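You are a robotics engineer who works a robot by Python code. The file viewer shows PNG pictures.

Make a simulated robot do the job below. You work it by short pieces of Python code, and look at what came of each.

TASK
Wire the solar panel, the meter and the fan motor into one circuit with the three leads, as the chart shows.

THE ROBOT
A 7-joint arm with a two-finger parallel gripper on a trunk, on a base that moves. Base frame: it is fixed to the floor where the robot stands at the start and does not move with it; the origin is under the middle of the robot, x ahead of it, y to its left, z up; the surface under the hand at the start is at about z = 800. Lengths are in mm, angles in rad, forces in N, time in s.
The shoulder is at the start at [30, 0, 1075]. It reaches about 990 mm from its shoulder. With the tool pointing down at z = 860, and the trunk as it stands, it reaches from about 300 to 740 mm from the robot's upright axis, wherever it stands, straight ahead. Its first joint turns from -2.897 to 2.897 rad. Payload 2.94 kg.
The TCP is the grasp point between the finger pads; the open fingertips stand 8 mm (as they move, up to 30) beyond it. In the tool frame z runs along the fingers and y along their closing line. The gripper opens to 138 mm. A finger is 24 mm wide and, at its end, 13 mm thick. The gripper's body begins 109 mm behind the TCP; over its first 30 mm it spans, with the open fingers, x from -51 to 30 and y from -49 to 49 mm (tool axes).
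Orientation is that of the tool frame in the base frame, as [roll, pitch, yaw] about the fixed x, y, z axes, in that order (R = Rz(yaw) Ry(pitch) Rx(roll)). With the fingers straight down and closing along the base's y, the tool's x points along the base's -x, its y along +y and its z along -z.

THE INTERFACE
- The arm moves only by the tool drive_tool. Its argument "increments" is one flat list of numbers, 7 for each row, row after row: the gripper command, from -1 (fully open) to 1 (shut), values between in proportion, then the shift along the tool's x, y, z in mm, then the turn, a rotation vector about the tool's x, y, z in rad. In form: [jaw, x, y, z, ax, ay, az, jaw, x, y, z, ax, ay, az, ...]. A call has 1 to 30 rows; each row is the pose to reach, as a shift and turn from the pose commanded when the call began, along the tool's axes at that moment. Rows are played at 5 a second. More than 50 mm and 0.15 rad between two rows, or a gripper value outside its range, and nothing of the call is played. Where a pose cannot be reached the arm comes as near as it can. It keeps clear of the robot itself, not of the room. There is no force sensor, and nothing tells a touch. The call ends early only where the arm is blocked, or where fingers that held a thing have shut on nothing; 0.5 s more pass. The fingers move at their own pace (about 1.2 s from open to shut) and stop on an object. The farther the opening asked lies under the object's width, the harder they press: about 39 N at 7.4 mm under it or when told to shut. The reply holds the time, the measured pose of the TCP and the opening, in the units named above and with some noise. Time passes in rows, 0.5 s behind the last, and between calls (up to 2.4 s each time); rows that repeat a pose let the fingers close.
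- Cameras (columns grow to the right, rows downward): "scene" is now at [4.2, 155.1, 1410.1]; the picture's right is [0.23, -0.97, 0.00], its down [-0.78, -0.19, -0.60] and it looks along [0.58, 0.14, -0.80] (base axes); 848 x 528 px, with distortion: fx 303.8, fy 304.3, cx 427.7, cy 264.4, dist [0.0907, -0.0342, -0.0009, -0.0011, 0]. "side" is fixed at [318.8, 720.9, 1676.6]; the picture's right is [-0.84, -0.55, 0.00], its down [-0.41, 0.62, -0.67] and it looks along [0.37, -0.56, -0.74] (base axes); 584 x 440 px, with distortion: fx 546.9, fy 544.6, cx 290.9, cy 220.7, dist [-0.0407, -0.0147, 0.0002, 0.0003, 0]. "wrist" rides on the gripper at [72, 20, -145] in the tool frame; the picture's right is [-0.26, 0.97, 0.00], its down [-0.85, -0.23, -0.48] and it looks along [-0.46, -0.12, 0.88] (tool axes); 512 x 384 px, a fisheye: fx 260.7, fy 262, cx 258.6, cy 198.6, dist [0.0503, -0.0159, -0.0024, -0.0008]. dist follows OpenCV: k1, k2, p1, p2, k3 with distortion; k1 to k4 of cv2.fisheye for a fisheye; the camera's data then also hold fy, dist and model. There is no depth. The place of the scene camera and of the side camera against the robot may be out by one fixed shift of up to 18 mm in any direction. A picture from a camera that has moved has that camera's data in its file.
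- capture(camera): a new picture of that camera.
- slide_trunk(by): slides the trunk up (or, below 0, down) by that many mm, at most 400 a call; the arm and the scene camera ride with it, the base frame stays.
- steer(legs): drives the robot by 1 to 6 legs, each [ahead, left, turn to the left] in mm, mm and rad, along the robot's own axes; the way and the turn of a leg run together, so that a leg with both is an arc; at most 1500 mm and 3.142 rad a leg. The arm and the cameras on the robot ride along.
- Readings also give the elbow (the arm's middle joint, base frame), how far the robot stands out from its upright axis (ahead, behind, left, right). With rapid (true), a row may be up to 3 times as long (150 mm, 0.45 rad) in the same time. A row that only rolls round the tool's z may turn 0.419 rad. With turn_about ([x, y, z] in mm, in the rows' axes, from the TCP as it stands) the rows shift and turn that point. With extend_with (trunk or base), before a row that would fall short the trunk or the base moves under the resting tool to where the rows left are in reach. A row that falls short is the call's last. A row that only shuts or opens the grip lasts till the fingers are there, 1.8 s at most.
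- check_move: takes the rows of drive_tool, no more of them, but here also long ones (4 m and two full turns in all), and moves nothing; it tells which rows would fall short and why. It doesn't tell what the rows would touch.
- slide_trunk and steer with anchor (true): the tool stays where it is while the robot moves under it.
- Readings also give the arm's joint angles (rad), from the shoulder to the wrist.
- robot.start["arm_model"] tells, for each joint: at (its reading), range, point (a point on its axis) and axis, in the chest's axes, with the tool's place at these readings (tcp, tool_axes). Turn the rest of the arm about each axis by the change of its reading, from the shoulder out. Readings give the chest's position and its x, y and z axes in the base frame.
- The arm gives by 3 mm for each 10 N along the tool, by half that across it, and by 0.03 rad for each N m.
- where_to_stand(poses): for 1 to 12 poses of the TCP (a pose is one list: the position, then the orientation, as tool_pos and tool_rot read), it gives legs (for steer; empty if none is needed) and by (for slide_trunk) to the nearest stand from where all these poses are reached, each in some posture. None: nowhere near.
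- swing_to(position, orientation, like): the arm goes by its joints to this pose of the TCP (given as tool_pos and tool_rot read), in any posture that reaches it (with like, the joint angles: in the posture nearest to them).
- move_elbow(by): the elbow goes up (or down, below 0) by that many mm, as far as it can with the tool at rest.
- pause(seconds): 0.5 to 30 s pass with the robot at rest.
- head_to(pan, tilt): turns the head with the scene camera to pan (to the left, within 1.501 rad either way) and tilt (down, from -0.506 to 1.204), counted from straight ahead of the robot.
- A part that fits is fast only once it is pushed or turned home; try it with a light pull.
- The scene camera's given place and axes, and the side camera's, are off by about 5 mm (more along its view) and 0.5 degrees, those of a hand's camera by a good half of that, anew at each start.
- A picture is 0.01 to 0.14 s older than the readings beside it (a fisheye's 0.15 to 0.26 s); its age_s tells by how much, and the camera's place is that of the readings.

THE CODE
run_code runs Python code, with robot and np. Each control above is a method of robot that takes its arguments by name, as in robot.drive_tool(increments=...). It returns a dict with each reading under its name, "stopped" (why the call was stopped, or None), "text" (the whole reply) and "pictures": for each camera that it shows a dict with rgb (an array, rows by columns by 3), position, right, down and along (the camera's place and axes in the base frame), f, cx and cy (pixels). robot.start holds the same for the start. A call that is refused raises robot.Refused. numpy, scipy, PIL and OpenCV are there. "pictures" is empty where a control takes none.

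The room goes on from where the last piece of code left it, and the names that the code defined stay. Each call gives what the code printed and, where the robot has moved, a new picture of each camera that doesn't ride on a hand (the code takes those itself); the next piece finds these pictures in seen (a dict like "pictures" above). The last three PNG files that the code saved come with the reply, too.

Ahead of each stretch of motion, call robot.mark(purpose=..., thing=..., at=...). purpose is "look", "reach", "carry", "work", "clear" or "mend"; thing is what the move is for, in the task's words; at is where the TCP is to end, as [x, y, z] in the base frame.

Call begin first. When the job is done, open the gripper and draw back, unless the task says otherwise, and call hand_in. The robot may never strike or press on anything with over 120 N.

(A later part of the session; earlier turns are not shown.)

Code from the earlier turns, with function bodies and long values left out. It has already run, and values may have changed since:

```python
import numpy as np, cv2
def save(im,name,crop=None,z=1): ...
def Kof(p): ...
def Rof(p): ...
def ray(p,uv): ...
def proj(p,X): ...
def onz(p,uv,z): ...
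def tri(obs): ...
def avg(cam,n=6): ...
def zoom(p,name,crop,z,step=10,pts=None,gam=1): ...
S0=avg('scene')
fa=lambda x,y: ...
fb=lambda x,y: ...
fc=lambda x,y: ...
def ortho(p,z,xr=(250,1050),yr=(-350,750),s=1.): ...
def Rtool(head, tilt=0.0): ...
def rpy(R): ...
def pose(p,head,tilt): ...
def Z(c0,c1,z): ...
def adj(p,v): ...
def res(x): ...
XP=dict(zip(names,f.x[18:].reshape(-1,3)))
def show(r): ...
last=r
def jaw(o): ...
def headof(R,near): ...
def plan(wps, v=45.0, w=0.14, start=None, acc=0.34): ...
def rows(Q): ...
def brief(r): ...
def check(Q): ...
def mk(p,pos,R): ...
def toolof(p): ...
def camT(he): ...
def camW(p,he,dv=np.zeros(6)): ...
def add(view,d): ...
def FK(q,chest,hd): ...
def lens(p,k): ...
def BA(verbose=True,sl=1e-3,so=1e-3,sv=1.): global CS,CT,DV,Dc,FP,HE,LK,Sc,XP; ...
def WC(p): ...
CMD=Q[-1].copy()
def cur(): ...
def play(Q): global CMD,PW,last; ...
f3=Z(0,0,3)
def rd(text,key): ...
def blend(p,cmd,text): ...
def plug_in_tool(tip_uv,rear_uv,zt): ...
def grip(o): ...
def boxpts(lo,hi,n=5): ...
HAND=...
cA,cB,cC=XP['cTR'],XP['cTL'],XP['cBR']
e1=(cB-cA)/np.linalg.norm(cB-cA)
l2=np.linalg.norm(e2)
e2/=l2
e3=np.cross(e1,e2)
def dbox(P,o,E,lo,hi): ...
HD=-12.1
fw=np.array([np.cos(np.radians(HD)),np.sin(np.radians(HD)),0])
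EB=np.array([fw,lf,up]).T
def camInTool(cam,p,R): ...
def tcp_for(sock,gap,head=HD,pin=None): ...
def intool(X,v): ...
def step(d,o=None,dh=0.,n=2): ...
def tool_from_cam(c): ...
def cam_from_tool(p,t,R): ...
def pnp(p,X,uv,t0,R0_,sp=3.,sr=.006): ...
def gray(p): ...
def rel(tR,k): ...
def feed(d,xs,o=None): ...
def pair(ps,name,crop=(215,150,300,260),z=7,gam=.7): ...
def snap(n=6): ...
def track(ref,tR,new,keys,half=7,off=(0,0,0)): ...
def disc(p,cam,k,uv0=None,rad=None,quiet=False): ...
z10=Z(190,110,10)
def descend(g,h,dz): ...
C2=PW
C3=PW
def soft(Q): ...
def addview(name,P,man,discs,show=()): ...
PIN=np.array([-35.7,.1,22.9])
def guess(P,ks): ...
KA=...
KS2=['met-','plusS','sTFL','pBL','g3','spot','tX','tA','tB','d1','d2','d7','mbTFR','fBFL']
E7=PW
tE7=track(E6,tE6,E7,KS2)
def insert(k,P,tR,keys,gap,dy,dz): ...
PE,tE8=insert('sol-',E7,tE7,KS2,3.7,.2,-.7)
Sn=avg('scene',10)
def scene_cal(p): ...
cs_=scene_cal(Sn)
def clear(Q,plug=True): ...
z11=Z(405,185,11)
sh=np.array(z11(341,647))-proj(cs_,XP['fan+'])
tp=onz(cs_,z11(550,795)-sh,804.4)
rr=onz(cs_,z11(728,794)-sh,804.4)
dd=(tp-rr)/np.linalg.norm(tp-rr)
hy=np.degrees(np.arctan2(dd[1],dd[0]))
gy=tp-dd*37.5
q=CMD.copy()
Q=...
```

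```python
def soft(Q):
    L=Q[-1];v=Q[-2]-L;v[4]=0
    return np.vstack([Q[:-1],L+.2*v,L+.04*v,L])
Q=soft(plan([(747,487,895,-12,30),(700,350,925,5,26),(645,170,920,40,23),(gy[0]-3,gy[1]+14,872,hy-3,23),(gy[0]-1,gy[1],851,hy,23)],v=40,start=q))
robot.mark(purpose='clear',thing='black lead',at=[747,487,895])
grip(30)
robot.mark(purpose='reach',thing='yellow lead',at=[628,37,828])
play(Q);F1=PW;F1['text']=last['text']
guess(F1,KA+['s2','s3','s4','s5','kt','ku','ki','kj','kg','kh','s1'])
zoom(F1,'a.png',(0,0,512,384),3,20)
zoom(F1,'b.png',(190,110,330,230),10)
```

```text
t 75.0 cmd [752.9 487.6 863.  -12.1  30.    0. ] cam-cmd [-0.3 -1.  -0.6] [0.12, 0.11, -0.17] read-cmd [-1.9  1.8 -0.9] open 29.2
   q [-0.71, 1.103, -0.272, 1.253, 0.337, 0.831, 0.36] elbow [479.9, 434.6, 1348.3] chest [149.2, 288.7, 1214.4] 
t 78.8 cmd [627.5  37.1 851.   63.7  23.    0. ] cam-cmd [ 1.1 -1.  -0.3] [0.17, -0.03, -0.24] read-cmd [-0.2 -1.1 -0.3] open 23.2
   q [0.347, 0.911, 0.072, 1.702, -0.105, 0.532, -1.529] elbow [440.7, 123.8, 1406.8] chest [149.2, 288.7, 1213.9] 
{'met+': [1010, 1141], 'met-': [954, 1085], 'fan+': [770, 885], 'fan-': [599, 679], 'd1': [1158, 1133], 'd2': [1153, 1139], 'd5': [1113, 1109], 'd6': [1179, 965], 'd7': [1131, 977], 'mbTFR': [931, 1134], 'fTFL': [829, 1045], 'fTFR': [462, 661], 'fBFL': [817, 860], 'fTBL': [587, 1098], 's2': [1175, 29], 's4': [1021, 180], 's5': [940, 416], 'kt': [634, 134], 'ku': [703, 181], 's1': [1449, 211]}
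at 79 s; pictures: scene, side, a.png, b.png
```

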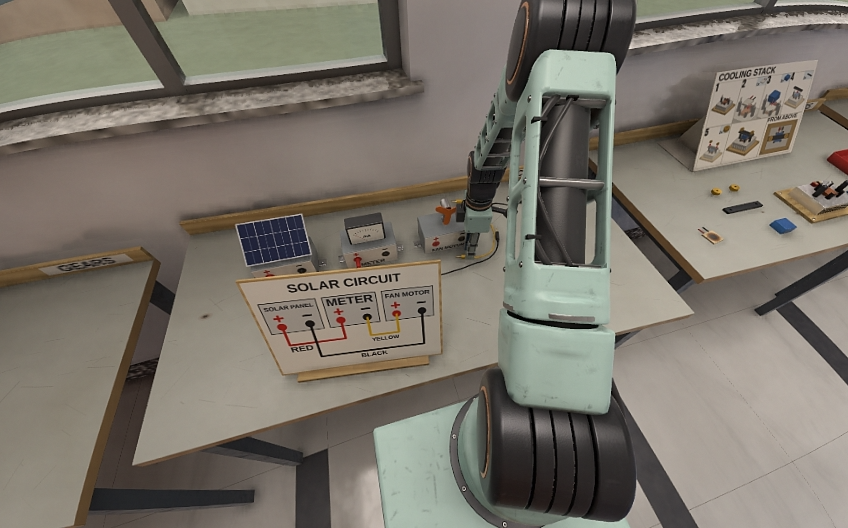

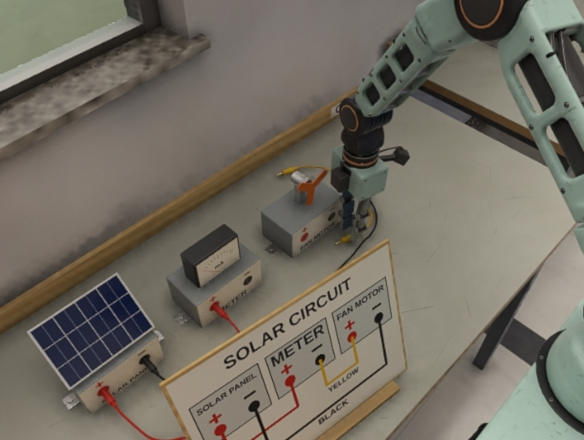

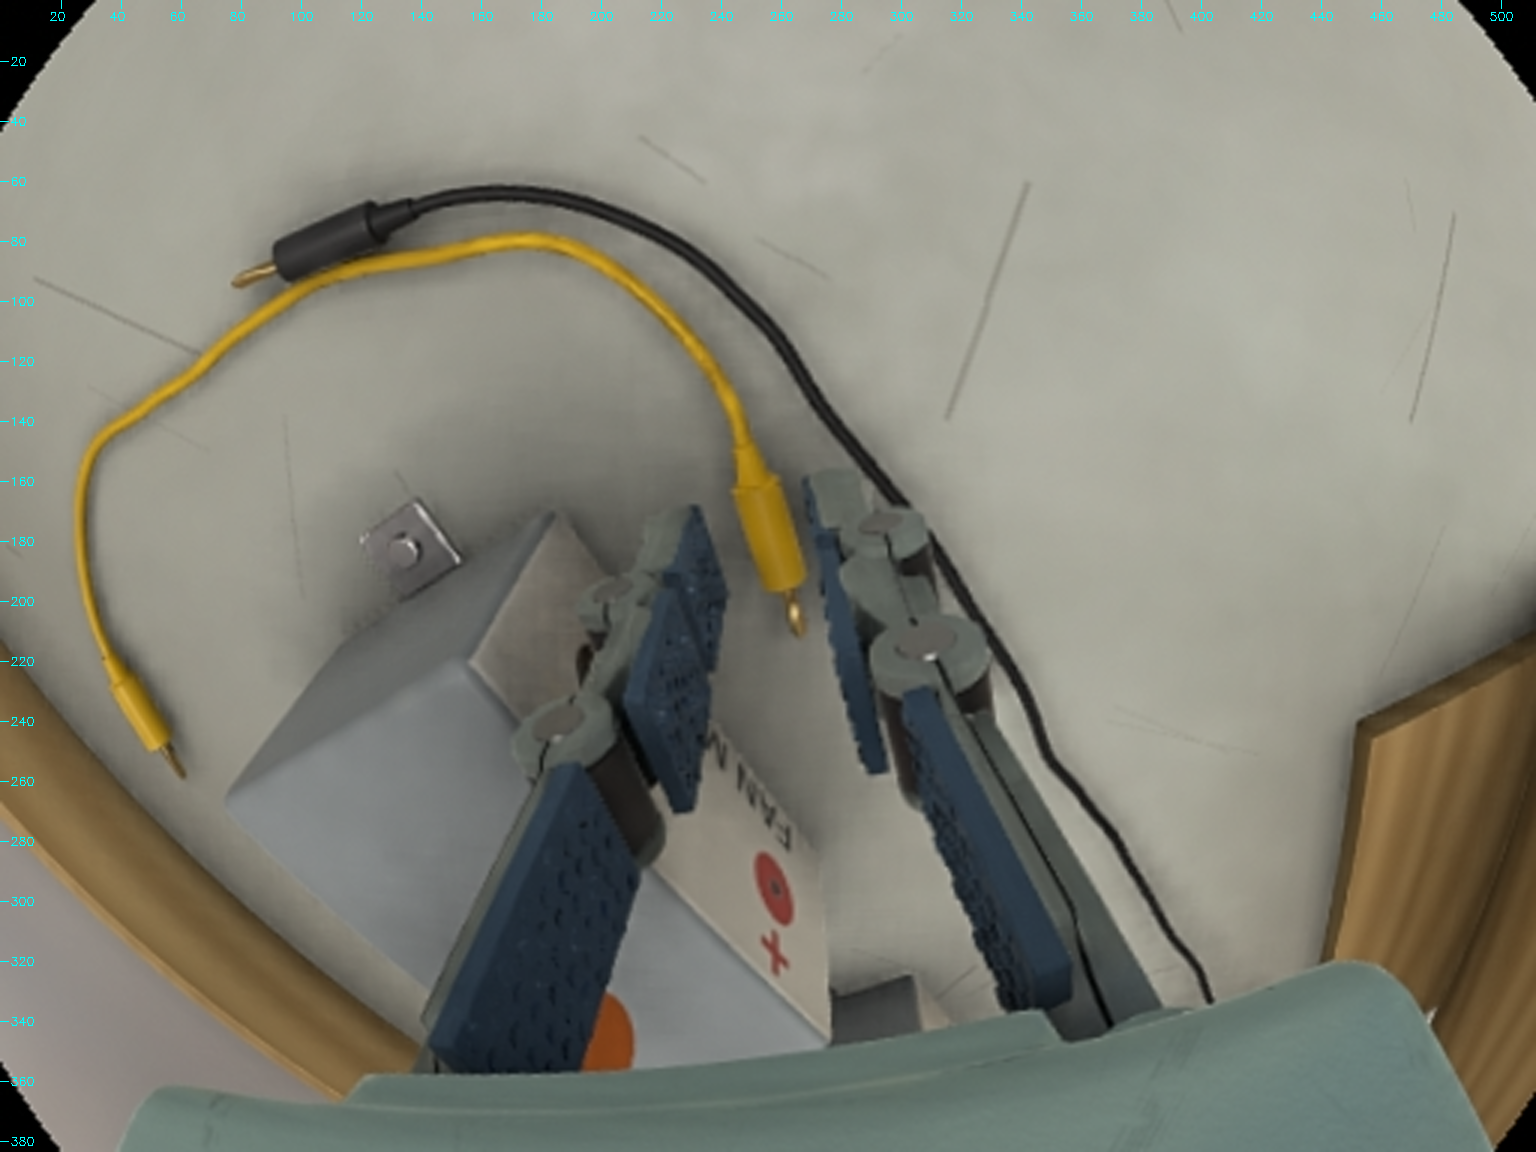

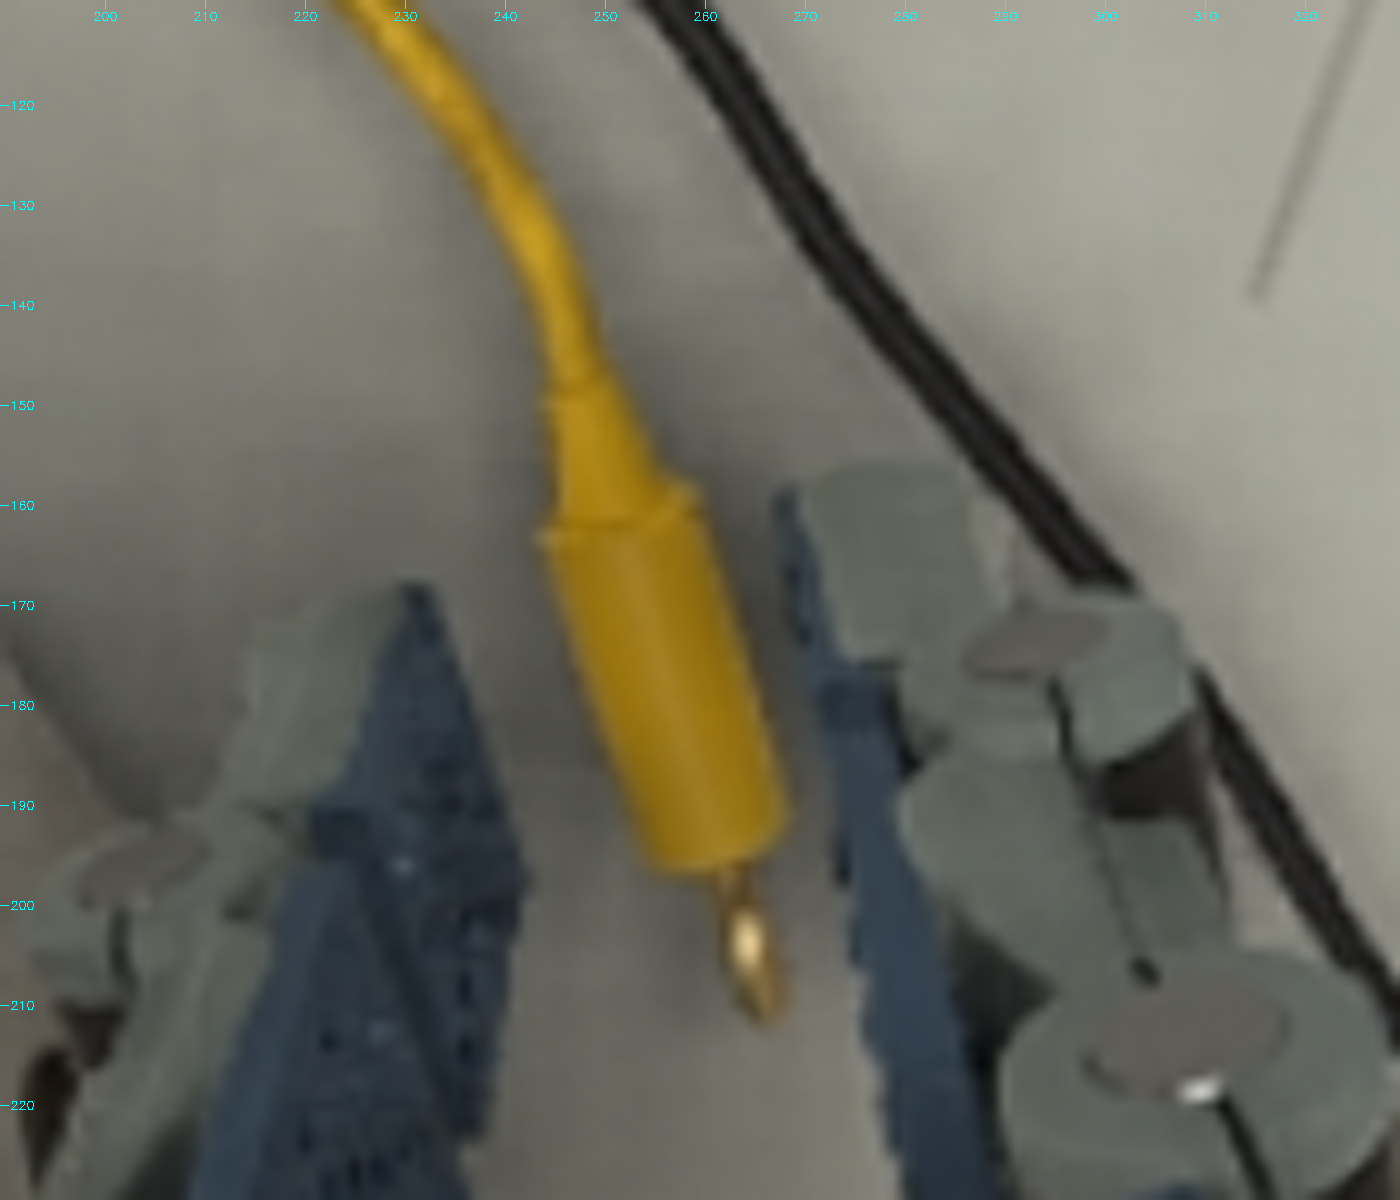

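```python
tF1=addview('F1',F1,{'fan+':(775,889),'fTFL':(832,1046),'fTFR':(467,662),'s2':(1182,33),'s4':(1028,182),'s5':(946,419),'kt':(639,135),'ku':(707,184),'s1':(1454,213)},['fan+'])
zt=tF1[0][2]-(XP['d6'][2]+6)
g,h=plug_in_tool(z10(771,1029),z10(620,511),zt)
print('black cable in tool',[onz(CT,z10(*q_),zt+4) for q_ in[(900,340),(1000,470),(1090,580)]])
g=g+Rtool(h)[:,0]*1.0
def descend(g,h,dz,o=26):
    q1=np.array([g[0],g[1],CMD[2]-dz,h,o,0.]);Q=[]
    for a_,b_ in((.6,.3),(1,.7),(1,.96),(1,1)):
        q=CMD+(q1-CMD)*a_;q[2]=CMD[2]-dz*b_;Q.append(q)
    return np.array(Q)
Q=descend(g,h,zt-23.3,19.5)
if clear(Q,False)>4:
    play(Q);F2=PW
    grip(0);F3=PW
    KF=['fan+','fTFR','s4','s5','kt','ku','s1']
    tF3=track(F1,tF1,F3,KF);print('axis below',tF3[0][2]-(XP['d6'][2]+6))
    pair([C2,F2],'a.png',(235,150,290,235),12)
    pair([C3,F3],'b.png',(235,150,290,235),12)
```

```text
disc fan+ n 48 r 10.84 rms 0.06 off [-0.  -0.4  0.3]
res {'fan+': 0.2, 'fTFL': 0.2, 'fTFR': 0.2, 's1': 0.2, 's2': 0.2, 's4': 0.2, 's5': 0.1, 'kt': 0.1, 'ku': 0.3}
HE [-2.39, 1.36, 8.31] vis-cmd [ 0.7 -1.3 -0.5] table 798.6
tool tip [-39.   -0.5  45.9] rear [ 7.1 -0.5 45.9] L 46.1 grasp [628.8  38.7 805.1] head 63.6
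black cable in tool [array([13.4, 22.6, 49.9]), array([ 1.6, 27.6, 49.9]), array([-8.8, 32.5, 49.9])]
clear {'chart': 162, 'fan': 10, 'met': 173, 'sol': 380}
t 79.7 cmd [628.4  37.8 828.4  63.6  19.5   0. ] cam-cmd [-1.1  0.6  1.1] [0.2, -0.02, -0.2] read-cmd [-0.2 -0.1  0.8] open 19.3
   q [0.342, 0.962, 0.068, 1.684, -0.11, 0.499, -1.522] elbow [448.1, 121.2, 1392.7] chest [149.2, 288.7, 1213.9] 
t 80.7 cmd [628.4  37.8 828.4  63.6   0.    0. ] cam-cmd [-0.2  0.3 -0.4] [-0.0, -0.09, -0.19] read-cmd [-0.7  0.5 -0.9] open 12.0
   q [0.342, 0.962, 0.066, 1.689, -0.112, 0.494, -1.52] elbow [448.1, 121.2, 1392.7] chest [149.1, 288.7, 1213.9] 
track {'fan+': 0.0, 'fTFR': 0.0, 's4': 0.2, 's5': 0.3, 'kt': 0.3, 'ku': 0.5, 's1': 0.1} dev(tool) [-0.6  1.4  0.4] [0.2, 0.08, -0.01] vis-cmd [-0.2 -0.1 -0.9]
axis below 22.94403561845934
at 81 s; pictures: scene, side, a.png, b.png
```

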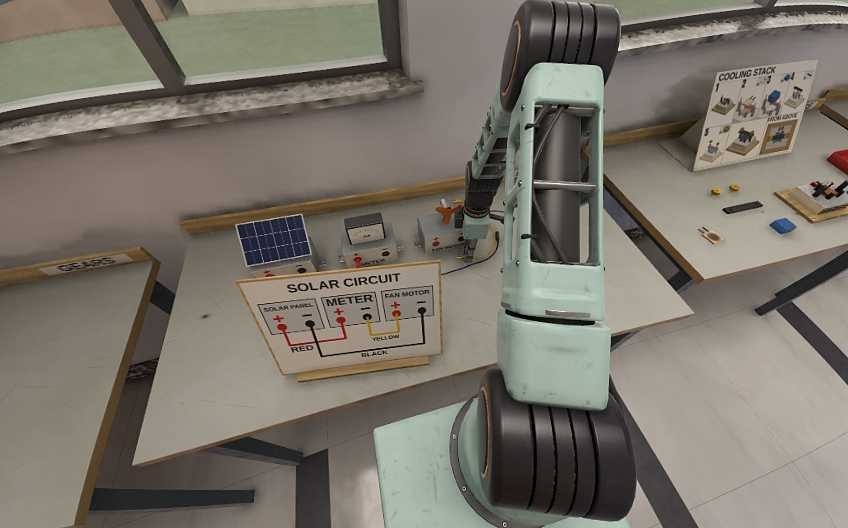

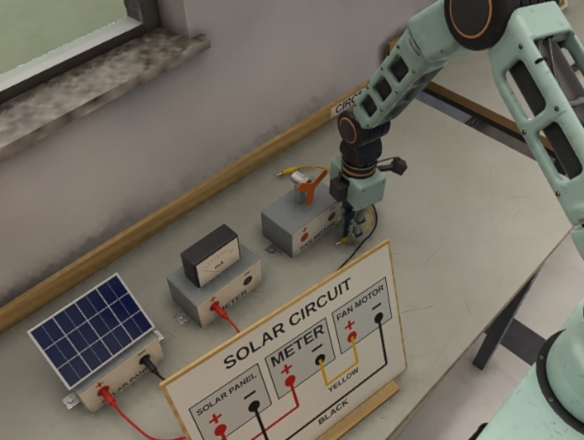

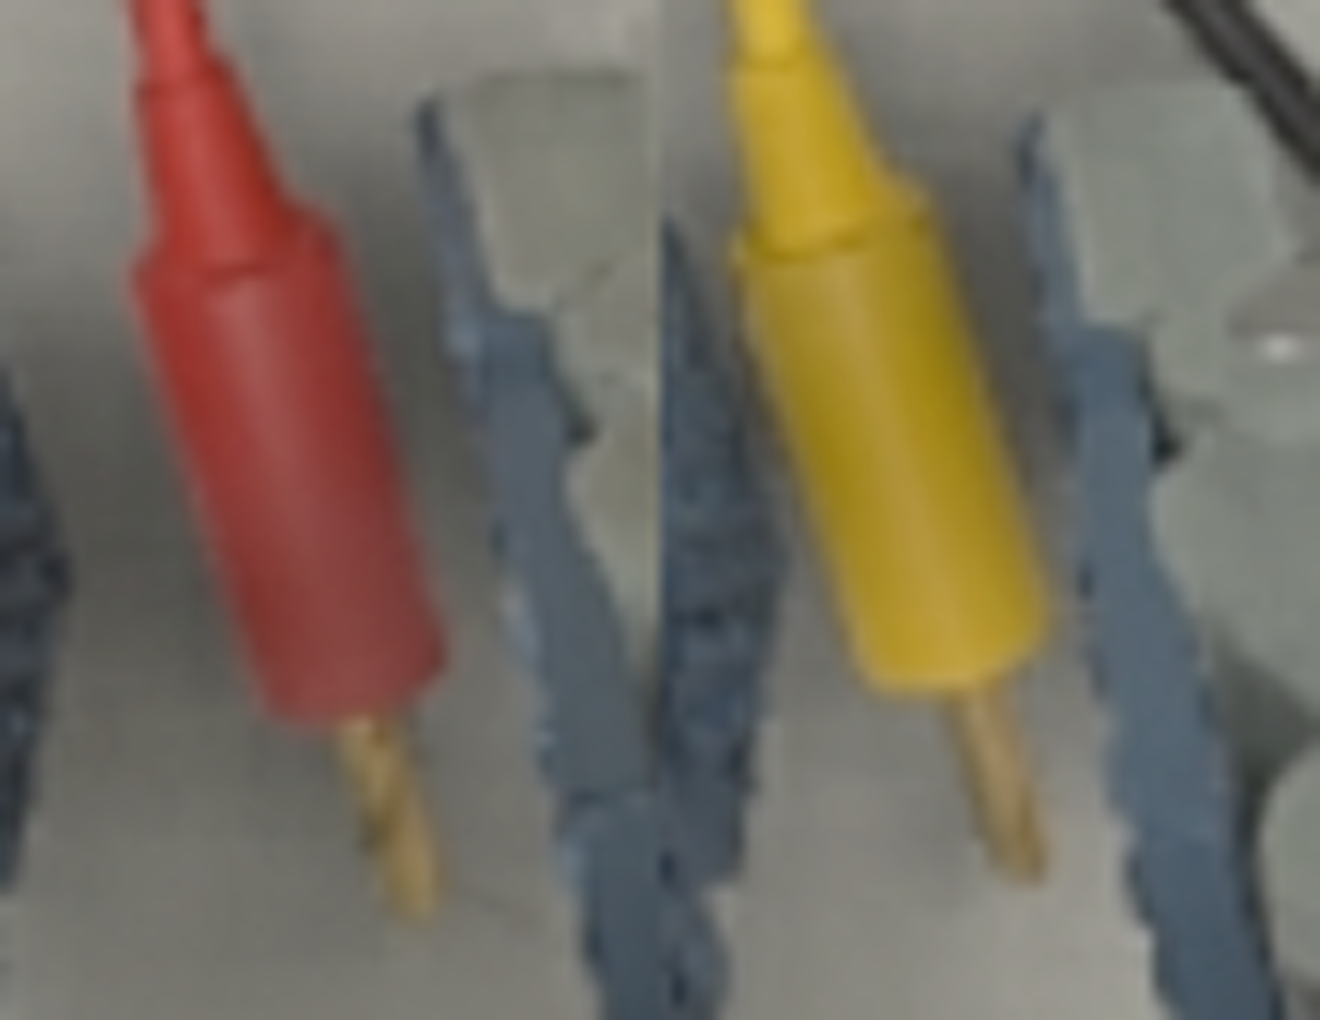

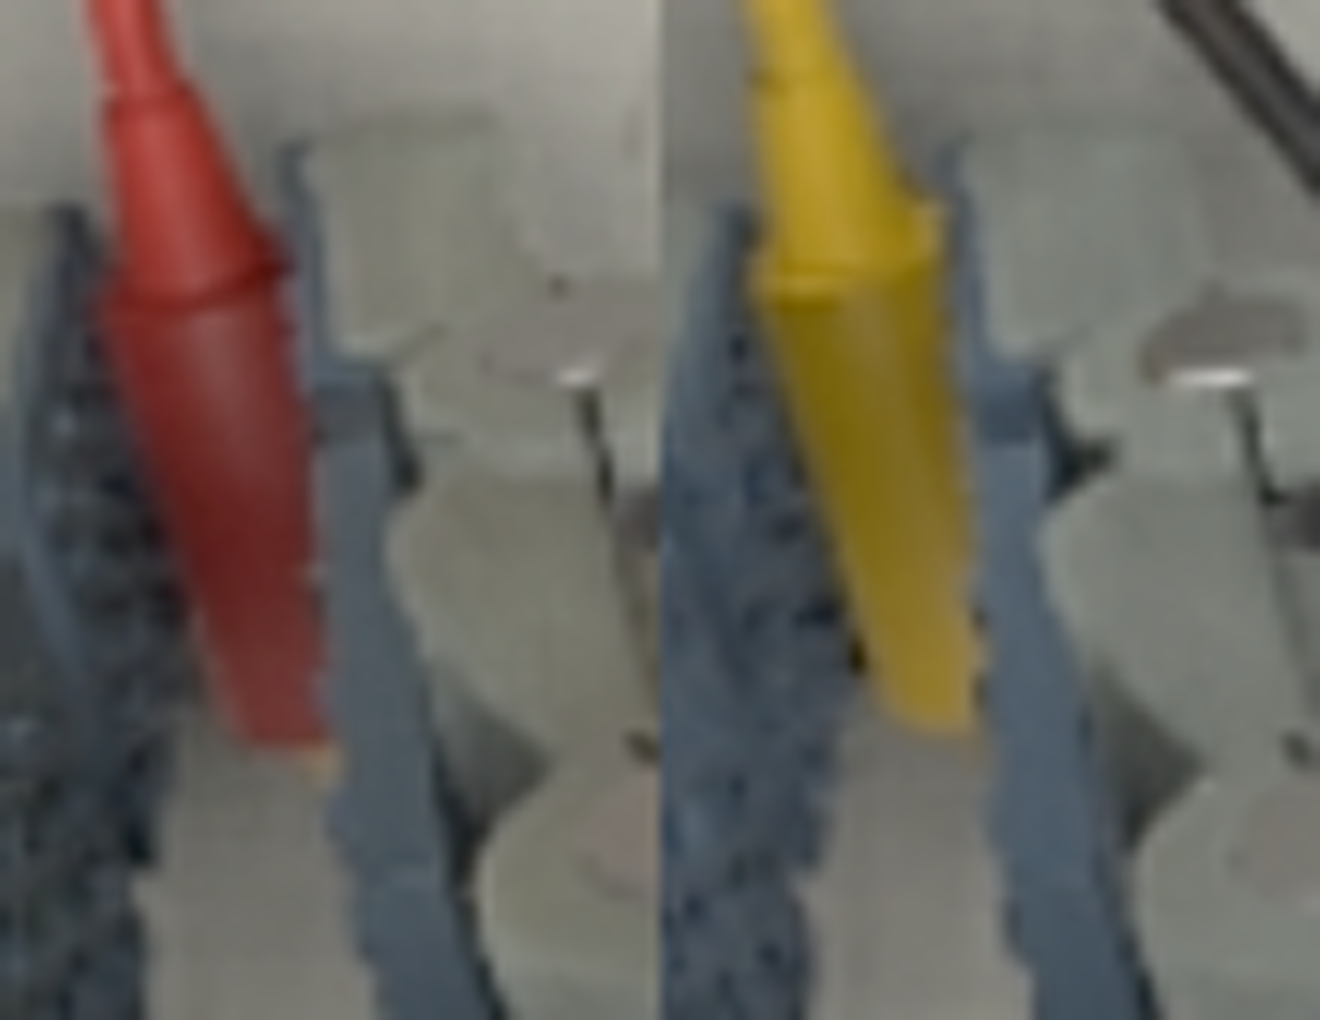

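```python
PIN=np.array([-37.2,.1,22.9])
t=tcp_for(XP['met-'],8)+[.5,.3,1.3];print(t)
robot.mark(purpose='carry',thing='yellow lead',at=list(t))
Q=plan([(620,25,880,62,0),(600,-15,990,50,0),(590,-30,1100,32,0),(600,15,1160,10,0),(640,105,1150,-8,0)],v=24)
if clear(Q)>4:
    check(Q);play(Q);F4=avg('wrist',1)
    save(F4['rgb'],'a.png',None,2);zoom(avg('side',1),'b.png',(260,120,440,290),6)
```

```text
[679.5 267.9 863.2]
clear {'chart': 162, 'fan': 11, 'met': 171, 'sol': 383}
22 every row is in reach
t 85.7 cmd [ 640.  105. 1150.   -8.    0.    0.] cam-cmd [-1.2  1.3 -0. ] [0.38, -0.07, -0.01] read-cmd [-0.2  0.5  0. ] open 12.0
   q [0.084, 0.37, -0.098, 1.635, 0.045, 1.143, -0.26] elbow [334.9, 234.4, 1537.2] chest [149.7, 286.4, 1214.1]
at 86 s; pictures: scene, side, a.png, b.png
```

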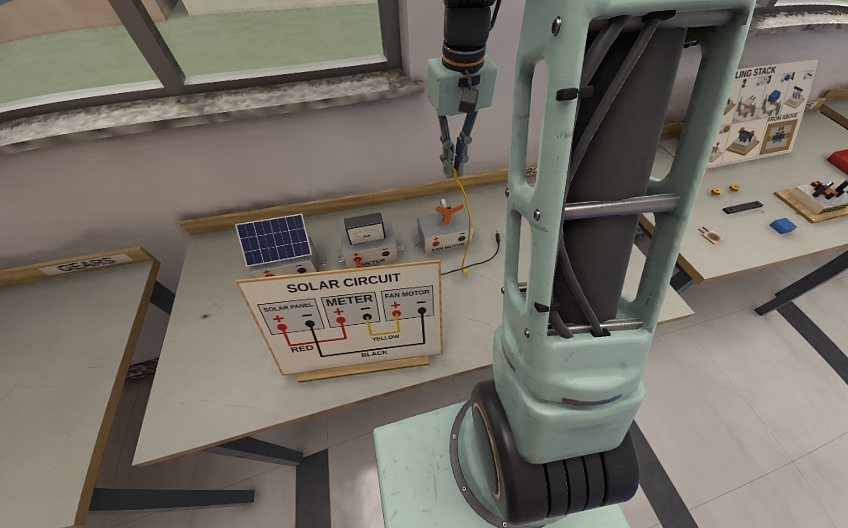

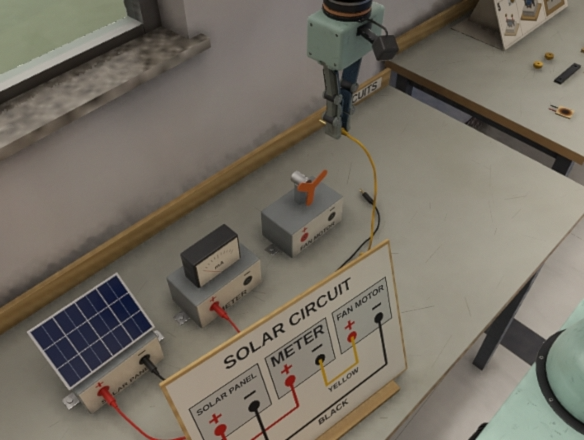

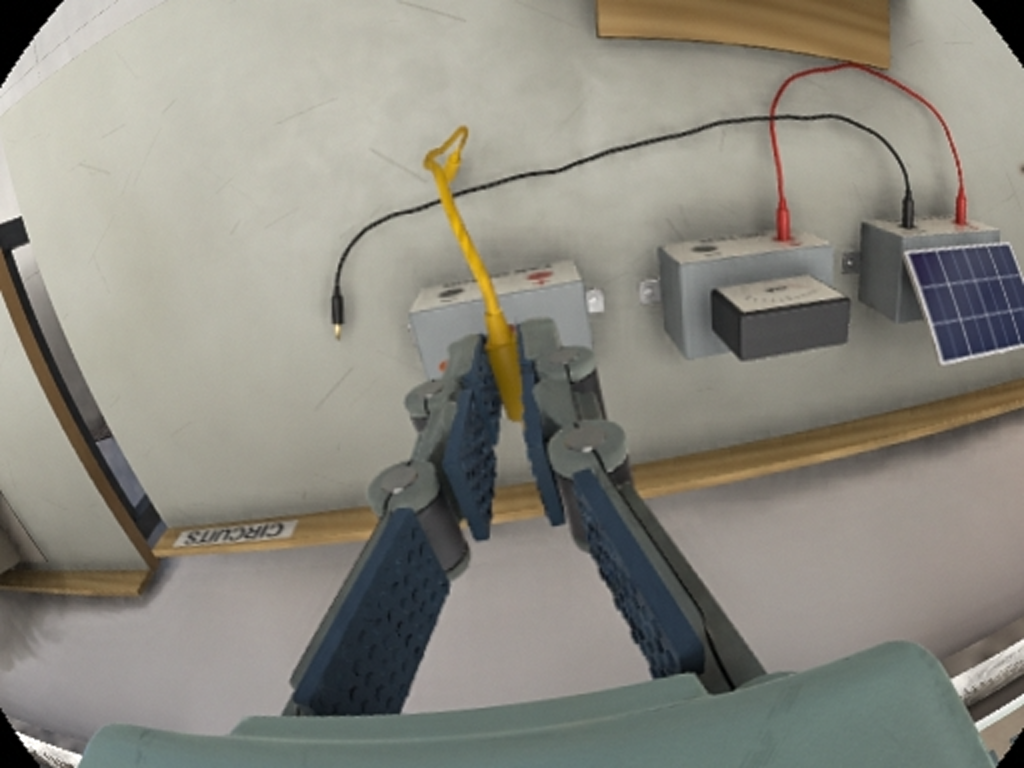

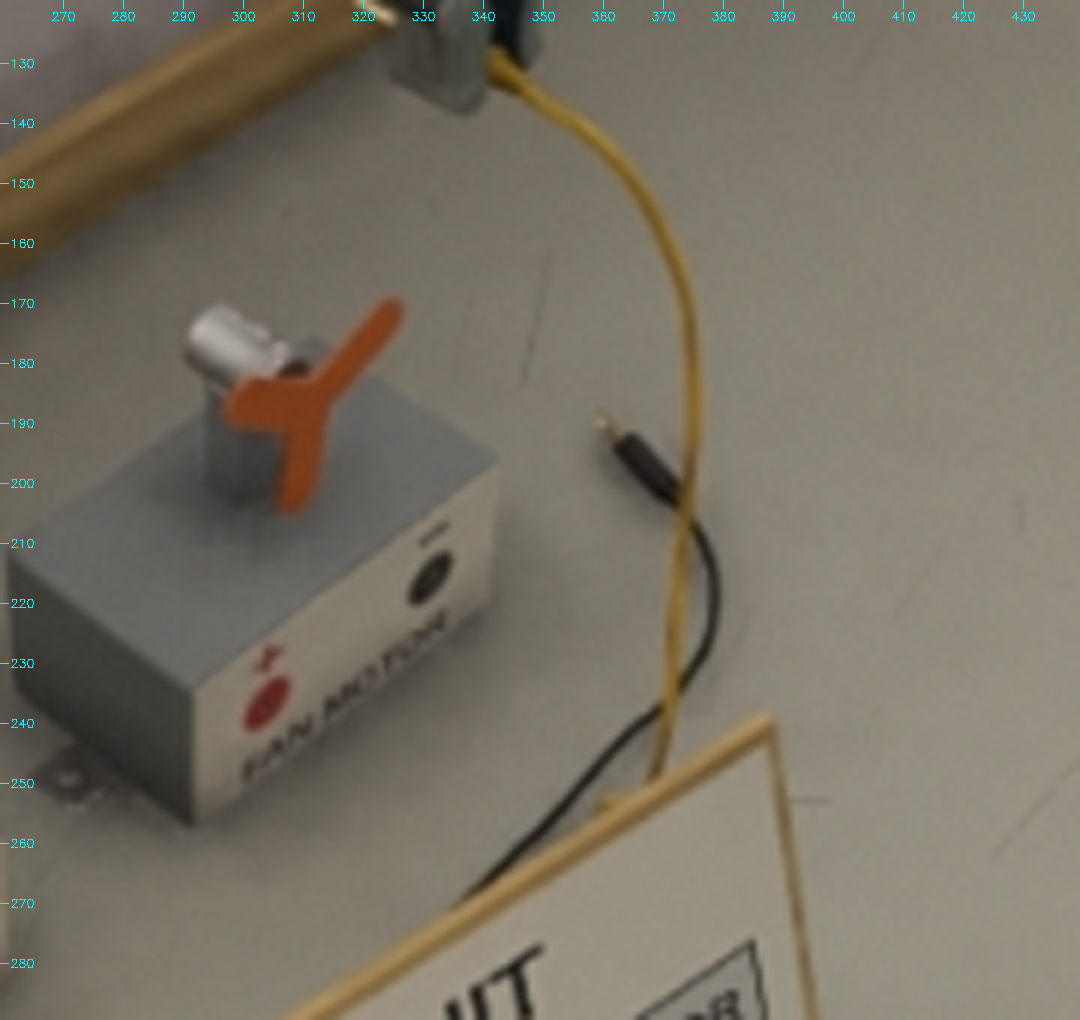

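```python
Sn=avg('scene',6);cs_=scene_cal(Sn);Wn=snap();cw=WC(blend(Wn,CMD,last['text']))
zoom(Sn,'a.png',(435,235,505,295),12);zoom(Wn,'b.png',(190,50,260,120),12)
Dn=avg('side',8);u=proj(Dc,CMD[:3]).astype(int);p,R=cur()
zoom(Dn,'c.png',(u[0]-35,u[1]-25,u[0]+35,u[1]+35),14,pts=proj(Dc,[p+R@PIN,p+R@[11.7,19,27]]))
```

```text
at 86 s; pictures: a.png, b.png, c.png
```

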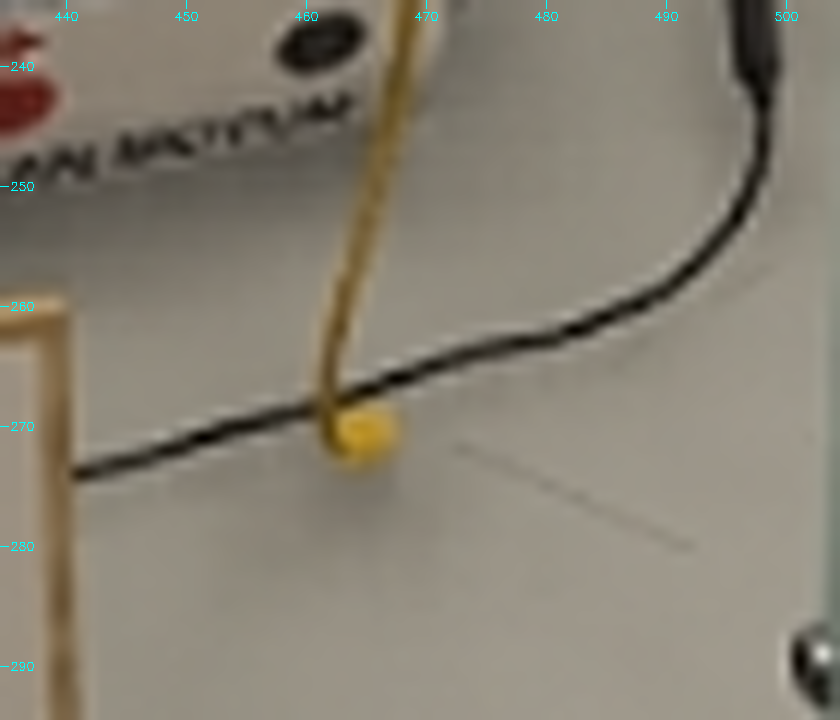

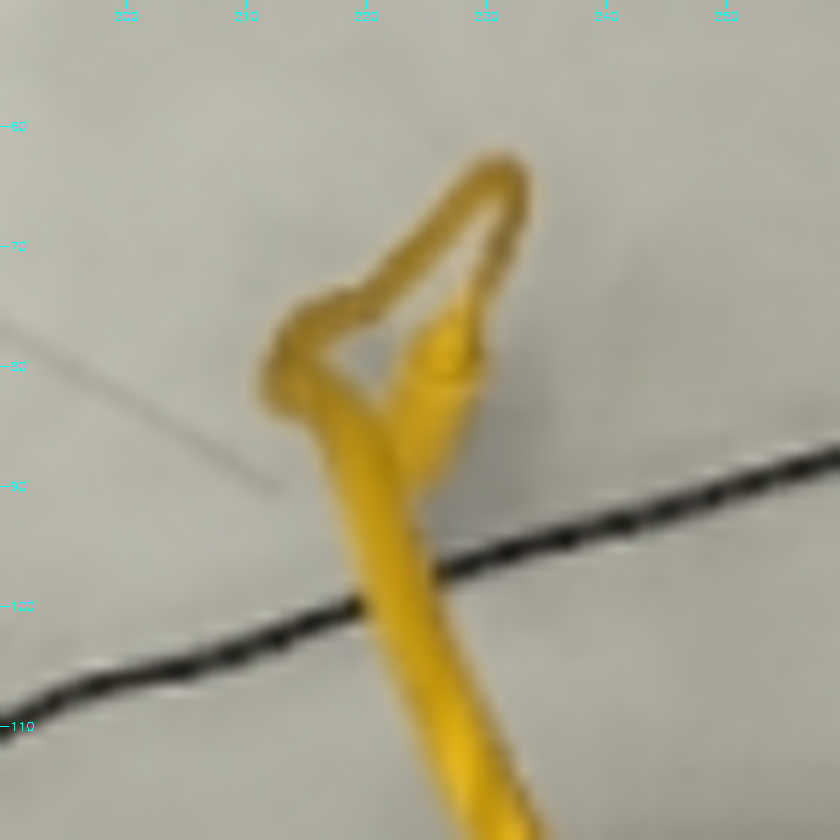

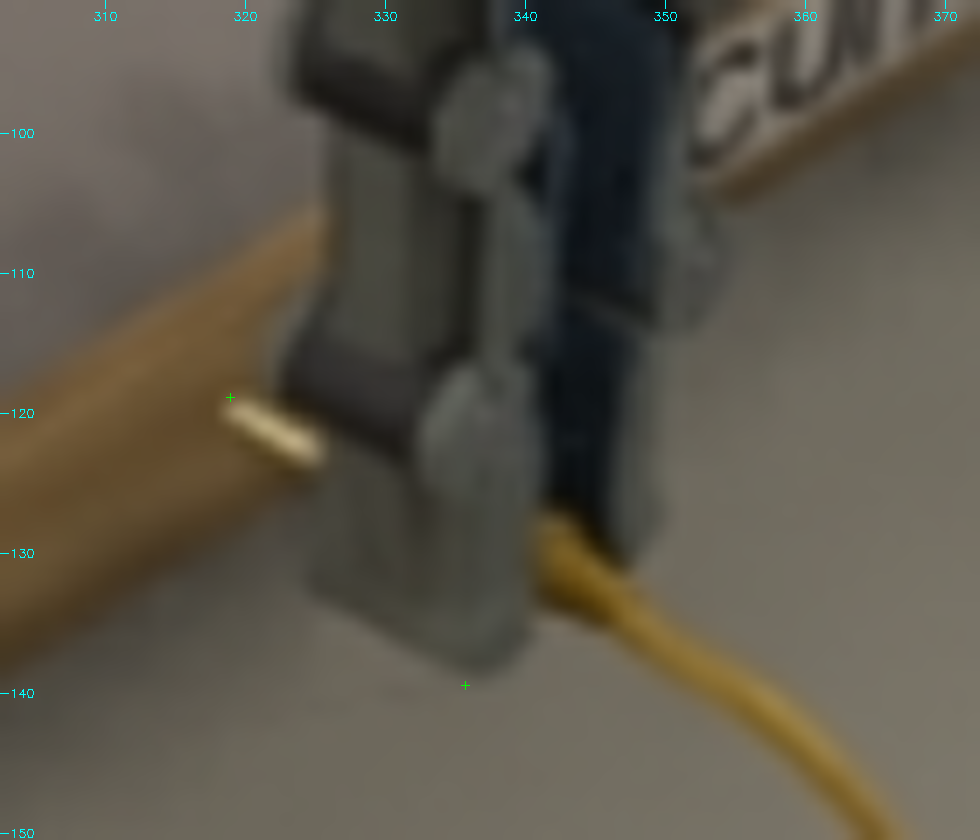

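```python
Q=soft(plan([(650,108,1178,-8,0),(682,122,1176,-8,0),(684,150,1120,-8,0),(672,220,990,-10,0),(668,268,885,-12,0),(*t,HD,0)],v=25))
if clear(Q)>4:
    check(Q);play(Q);F5=PW;F5['text']=last['text']
    guess(F5,KA+['s4','s5'])
    zoom(F5,'a.png',(0,0,512,384),3,20)
    pair([F3,F5],'b.png',(235,150,290,255),9)
```

```text
clear {'chart': 40, 'fan': 75, 'met': 8, 'sol': 164}
21 every row is in reach
t 90.3 cmd [679.5 267.9 863.2 -12.1   0.    0. ] cam-cmd [-1.1 -0.3 -0.2] [-0.16, -0.03, -0.04] read-cmd [-1.8  1.2 -1.3] open 12.0
   q [-0.216, 0.864, -0.044, 1.758, 0.063, 0.522, 0.138] elbow [474.9, 282.4, 1426.4] chest [149.8, 286.5, 1214.1] 
{'sol-': [1532, 514], 'met+': [1117, 632], 'met-': [811, 705], 'fan+': [336, 797], 'fan-': [181, 820], 'sTFR': [1537, 595], 'pBR': [1534, 654], 'd1': [1517, 289], 'd2': [1529, 301], 'd5': [1365, 365], 'd6': [880, 232], 'd7': [871, 324], 'mbTFR': [677, 826], 'mbTBL': [1259, 906], 'fTFL': [384, 869], 'fTFR': [93, 891], 'fBFL': [463, 709], 'fTBL': [528, 1044], 's5': [101, 539]}
at 90 s; pictures: scene, side, a.png, b.png
```

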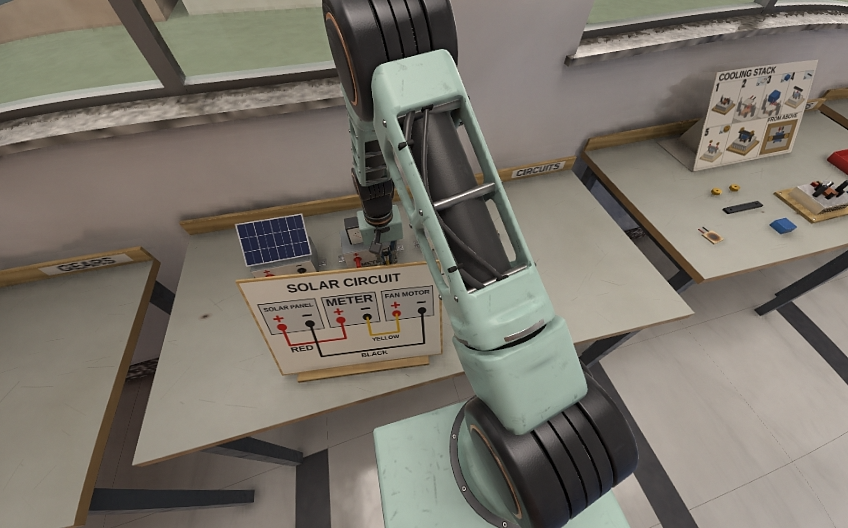

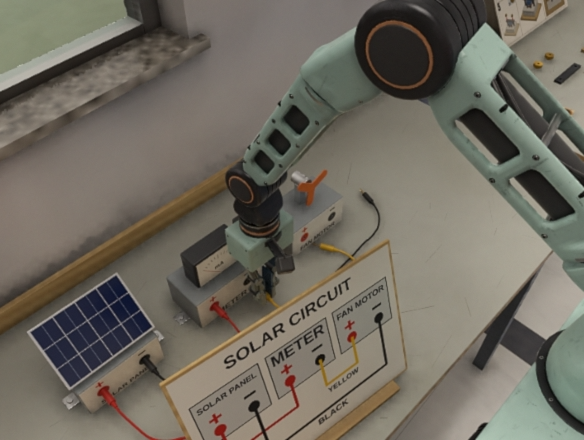

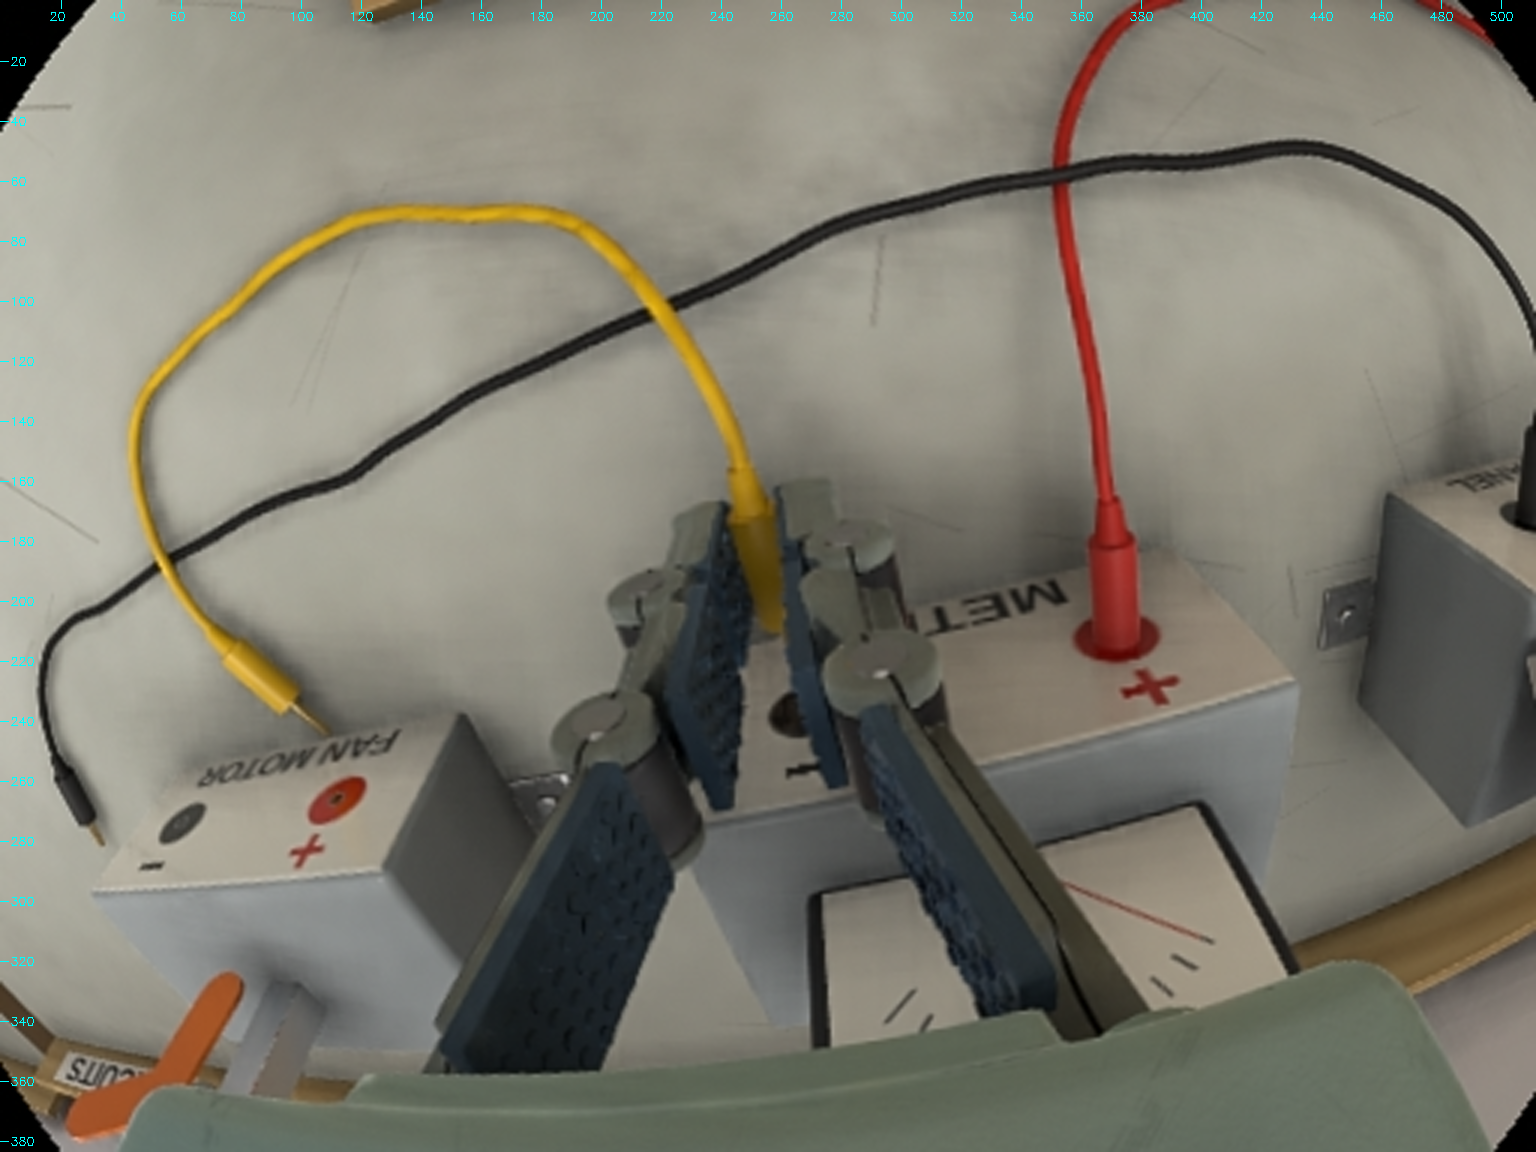

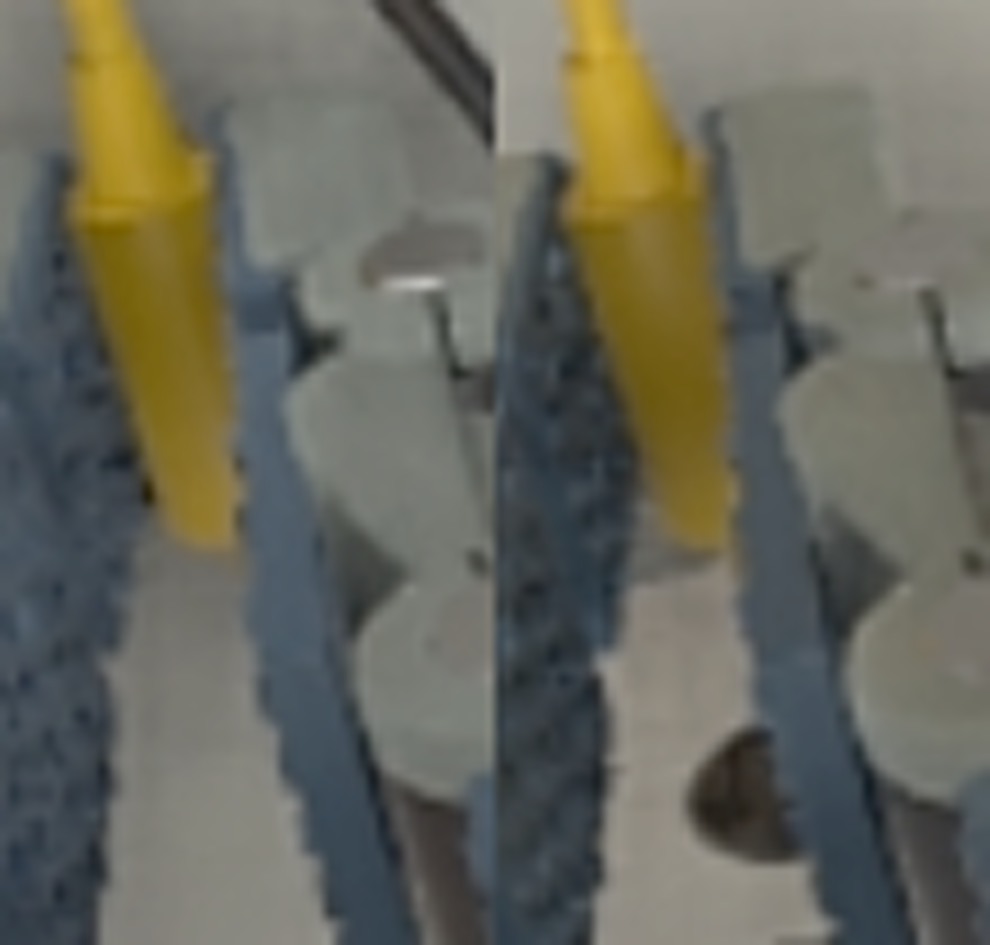

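```python
add('C1',{'mbTFL':Z(130,230,6)(1522,403)})
tF5=addview('F5',F5,{'fan+':(337,801),'fan-':(182,824),'met+':(1117,637),'d5':(1365,368),'d6':(882,235),'d7':(873,327),'fTFL':(384,873),'fTFR':(92,893),'fBFL':(464,712),'mbTFL':(1299,680)},['fan+','fan-','met+'],['met+','met-'])
print(disc(F5,CS['F5'],'met-',rad=11.07),proj(CS['F5'],XP['met-']))
d=rel(tF5,'met-')
def onface(cam,uv,k):
    o,dd=ray(cam,uv);return o+dd*((XP[k]-o)@fw)/(dd@fw)
EX={'plusM':onface(CS['F5'],f3(1150,688),'met+'),'plusF':onface(CS['F5'],f3(307,852),'fan+'),'minusF':onface(CS['F5'],f3(151,866),'fan-'),'letM':onface(CS['F5'],f3(1040,597),'met+')}
XP.update(EX)
```

```text
disc fan+ n 48 r 10.93 rms 0.06 off [-0.  -0.5 -0.5]
 disc fan- n 48 r 11.06 rms 0.06 off [ 0.  -0.2 -0.3]
 disc met+ n 32 r 11.08 rms 0.08 off [-0.  -0.1 -0.5]
res {'fan+': 0.1, 'fan-': 0.1, 'fTFL': 0.2, 'fTFR': 0.1, 'fBFL': 0.2, 'met+': 0.1, 'd5': 0.1, 'd6': 0.1, 'd7': 0.2, 'mbTFL': 0.3}
HE [-2.32, 1.33, 8.24] vis-cmd [-1.5  0.4 -0.6] table 798.8
met+ [740.1 336.4 838.8]
met- [723.3 258.2 839. ]
 disc met- n 19 r 11.07 rms 0.10 off [ 0.   0.  -0.2]
[270.2 235.6] [270.2 235.8]
met- - pin (tool axes) [-9.2 -0.4  0.6] axis [-1.0, 0.0, 0.001]
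at 90 s; pictures: none, as the robot has not moved
```

```python
robot.mark(purpose='work',thing='yellow lead into meter -',at=list(tcp_for(XP['met-'],-18)))
KM2=['fan+','fan-','d6','d7','fTFL','fTFR','fBFL','mbTFL','plusM','plusF','minusF','letM']
PF,tF8=insert('met-',F5,tF5,KM2,8.8,-.4,.3)
pair(PF,'a.png',(235,150,290,255),9,.55)
cF=cam_from_tool(PF[-1],*tF8)
save(ortho(cF,804.8,(540,740),(-20,200),.2),'b.png')
```

```text
t 92.0 cmd [697.8 263.5 862.9 -12.1   0.    0. ] cam-cmd [-2.   0.3  0.2] [-0.03, 0.24, -0.08] read-cmd [-1.9  1.5  0.5] open 12.0
   q [-0.208, 0.897, -0.044, 1.681, 0.061, 0.569, 0.134] elbow [481.8, 278.4, 1411.9] chest [149.5, 286.5, 1214.1] 
track {'fan+': 0.1, 'fan-': 0.0, 'd6': 1.7, 'd7': 0.2, 'fTFL': 0.3, 'fTFR': 0.5, 'fBFL': 0.2, 'mbTFL': 0.3, 'plusM': 0.1, 'plusF': 0.2, 'minusF': 0.1, 'letM': 0.1} dev(tool) [0.6 0.1 0.7] [-0.02, 0.19, 0.01] vis-cmd [-2.1  0.6 -1.3]
met- - pin (tool axes) [ 8.9 -0.1 -0.4] axis [-1.0, 0.001, -0.003]
t 93.2 cmd [713.9 260.1 862.9 -12.1   0.    0. ] cam-cmd [-8.2  2.5 -0.7] [0.01, 0.89, -0.0] read-cmd [-8.3  4.  -1.1] open 12.0
   q [-0.202, 0.923, -0.042, 1.621, 0.059, 0.616, 0.131] elbow [487.1, 277.0, 1400.2] chest [147.8, 288.2, 1215.2] 
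track {'fan+': 0.0, 'fan-': 0.0, 'd6': 0.5, 'd7': 0.5, 'fTFL': 0.3, 'fTFR': 0.4, 'fBFL': 0.3, 'mbTFL': 0.4, 'plusM': 0.2, 'plusF': 0.1, 'minusF': 0.3, 'letM': 0.3} dev(tool) [6.  0.1 0.1] [0.12, 0.29, 0.03] vis-cmd [-8.   1.9 -1.4]
met- - pin (tool axes) [19.2 -0.1 -0.6] axis [-1.0, 0.001, -0.008]
t 93.9 cmd [705.3 261.9 862.9 -12.1   0.    0. ] cam-cmd [ 0.6  0.8 -0.3] [-0.1, 0.2, -0.1] read-cmd [-0.   2.3 -1.4] open 12.0
   q [-0.204, 0.911, -0.044, 1.644, 0.059, 0.59, 0.133] elbow [484.8, 277.1, 1404.7] chest [150.1, 287.5, 1212.8] 
track {'fan+': 0.0, 'fan-': 0.1, 'd6': 0.2, 'd7': 0.1, 'fTFL': 0.1, 'fTFR': 0.2, 'fBFL': 0.1, 'mbTFL': 0.1, 'plusM': 0.1, 'plusF': 0.1, 'minusF': 0.1, 'letM': 0.0} dev(tool) [-8.6  0.   0.2] [-0.04, -0.34, 0.03] vis-cmd [ 0.5  0.1 -1.5]
met- - pin (tool axes) [19.2 -0.2 -0.7] axis [-1.0, 0.002, -0.002]
at 94 s; pictures: scene, side, a.png, b.png
```

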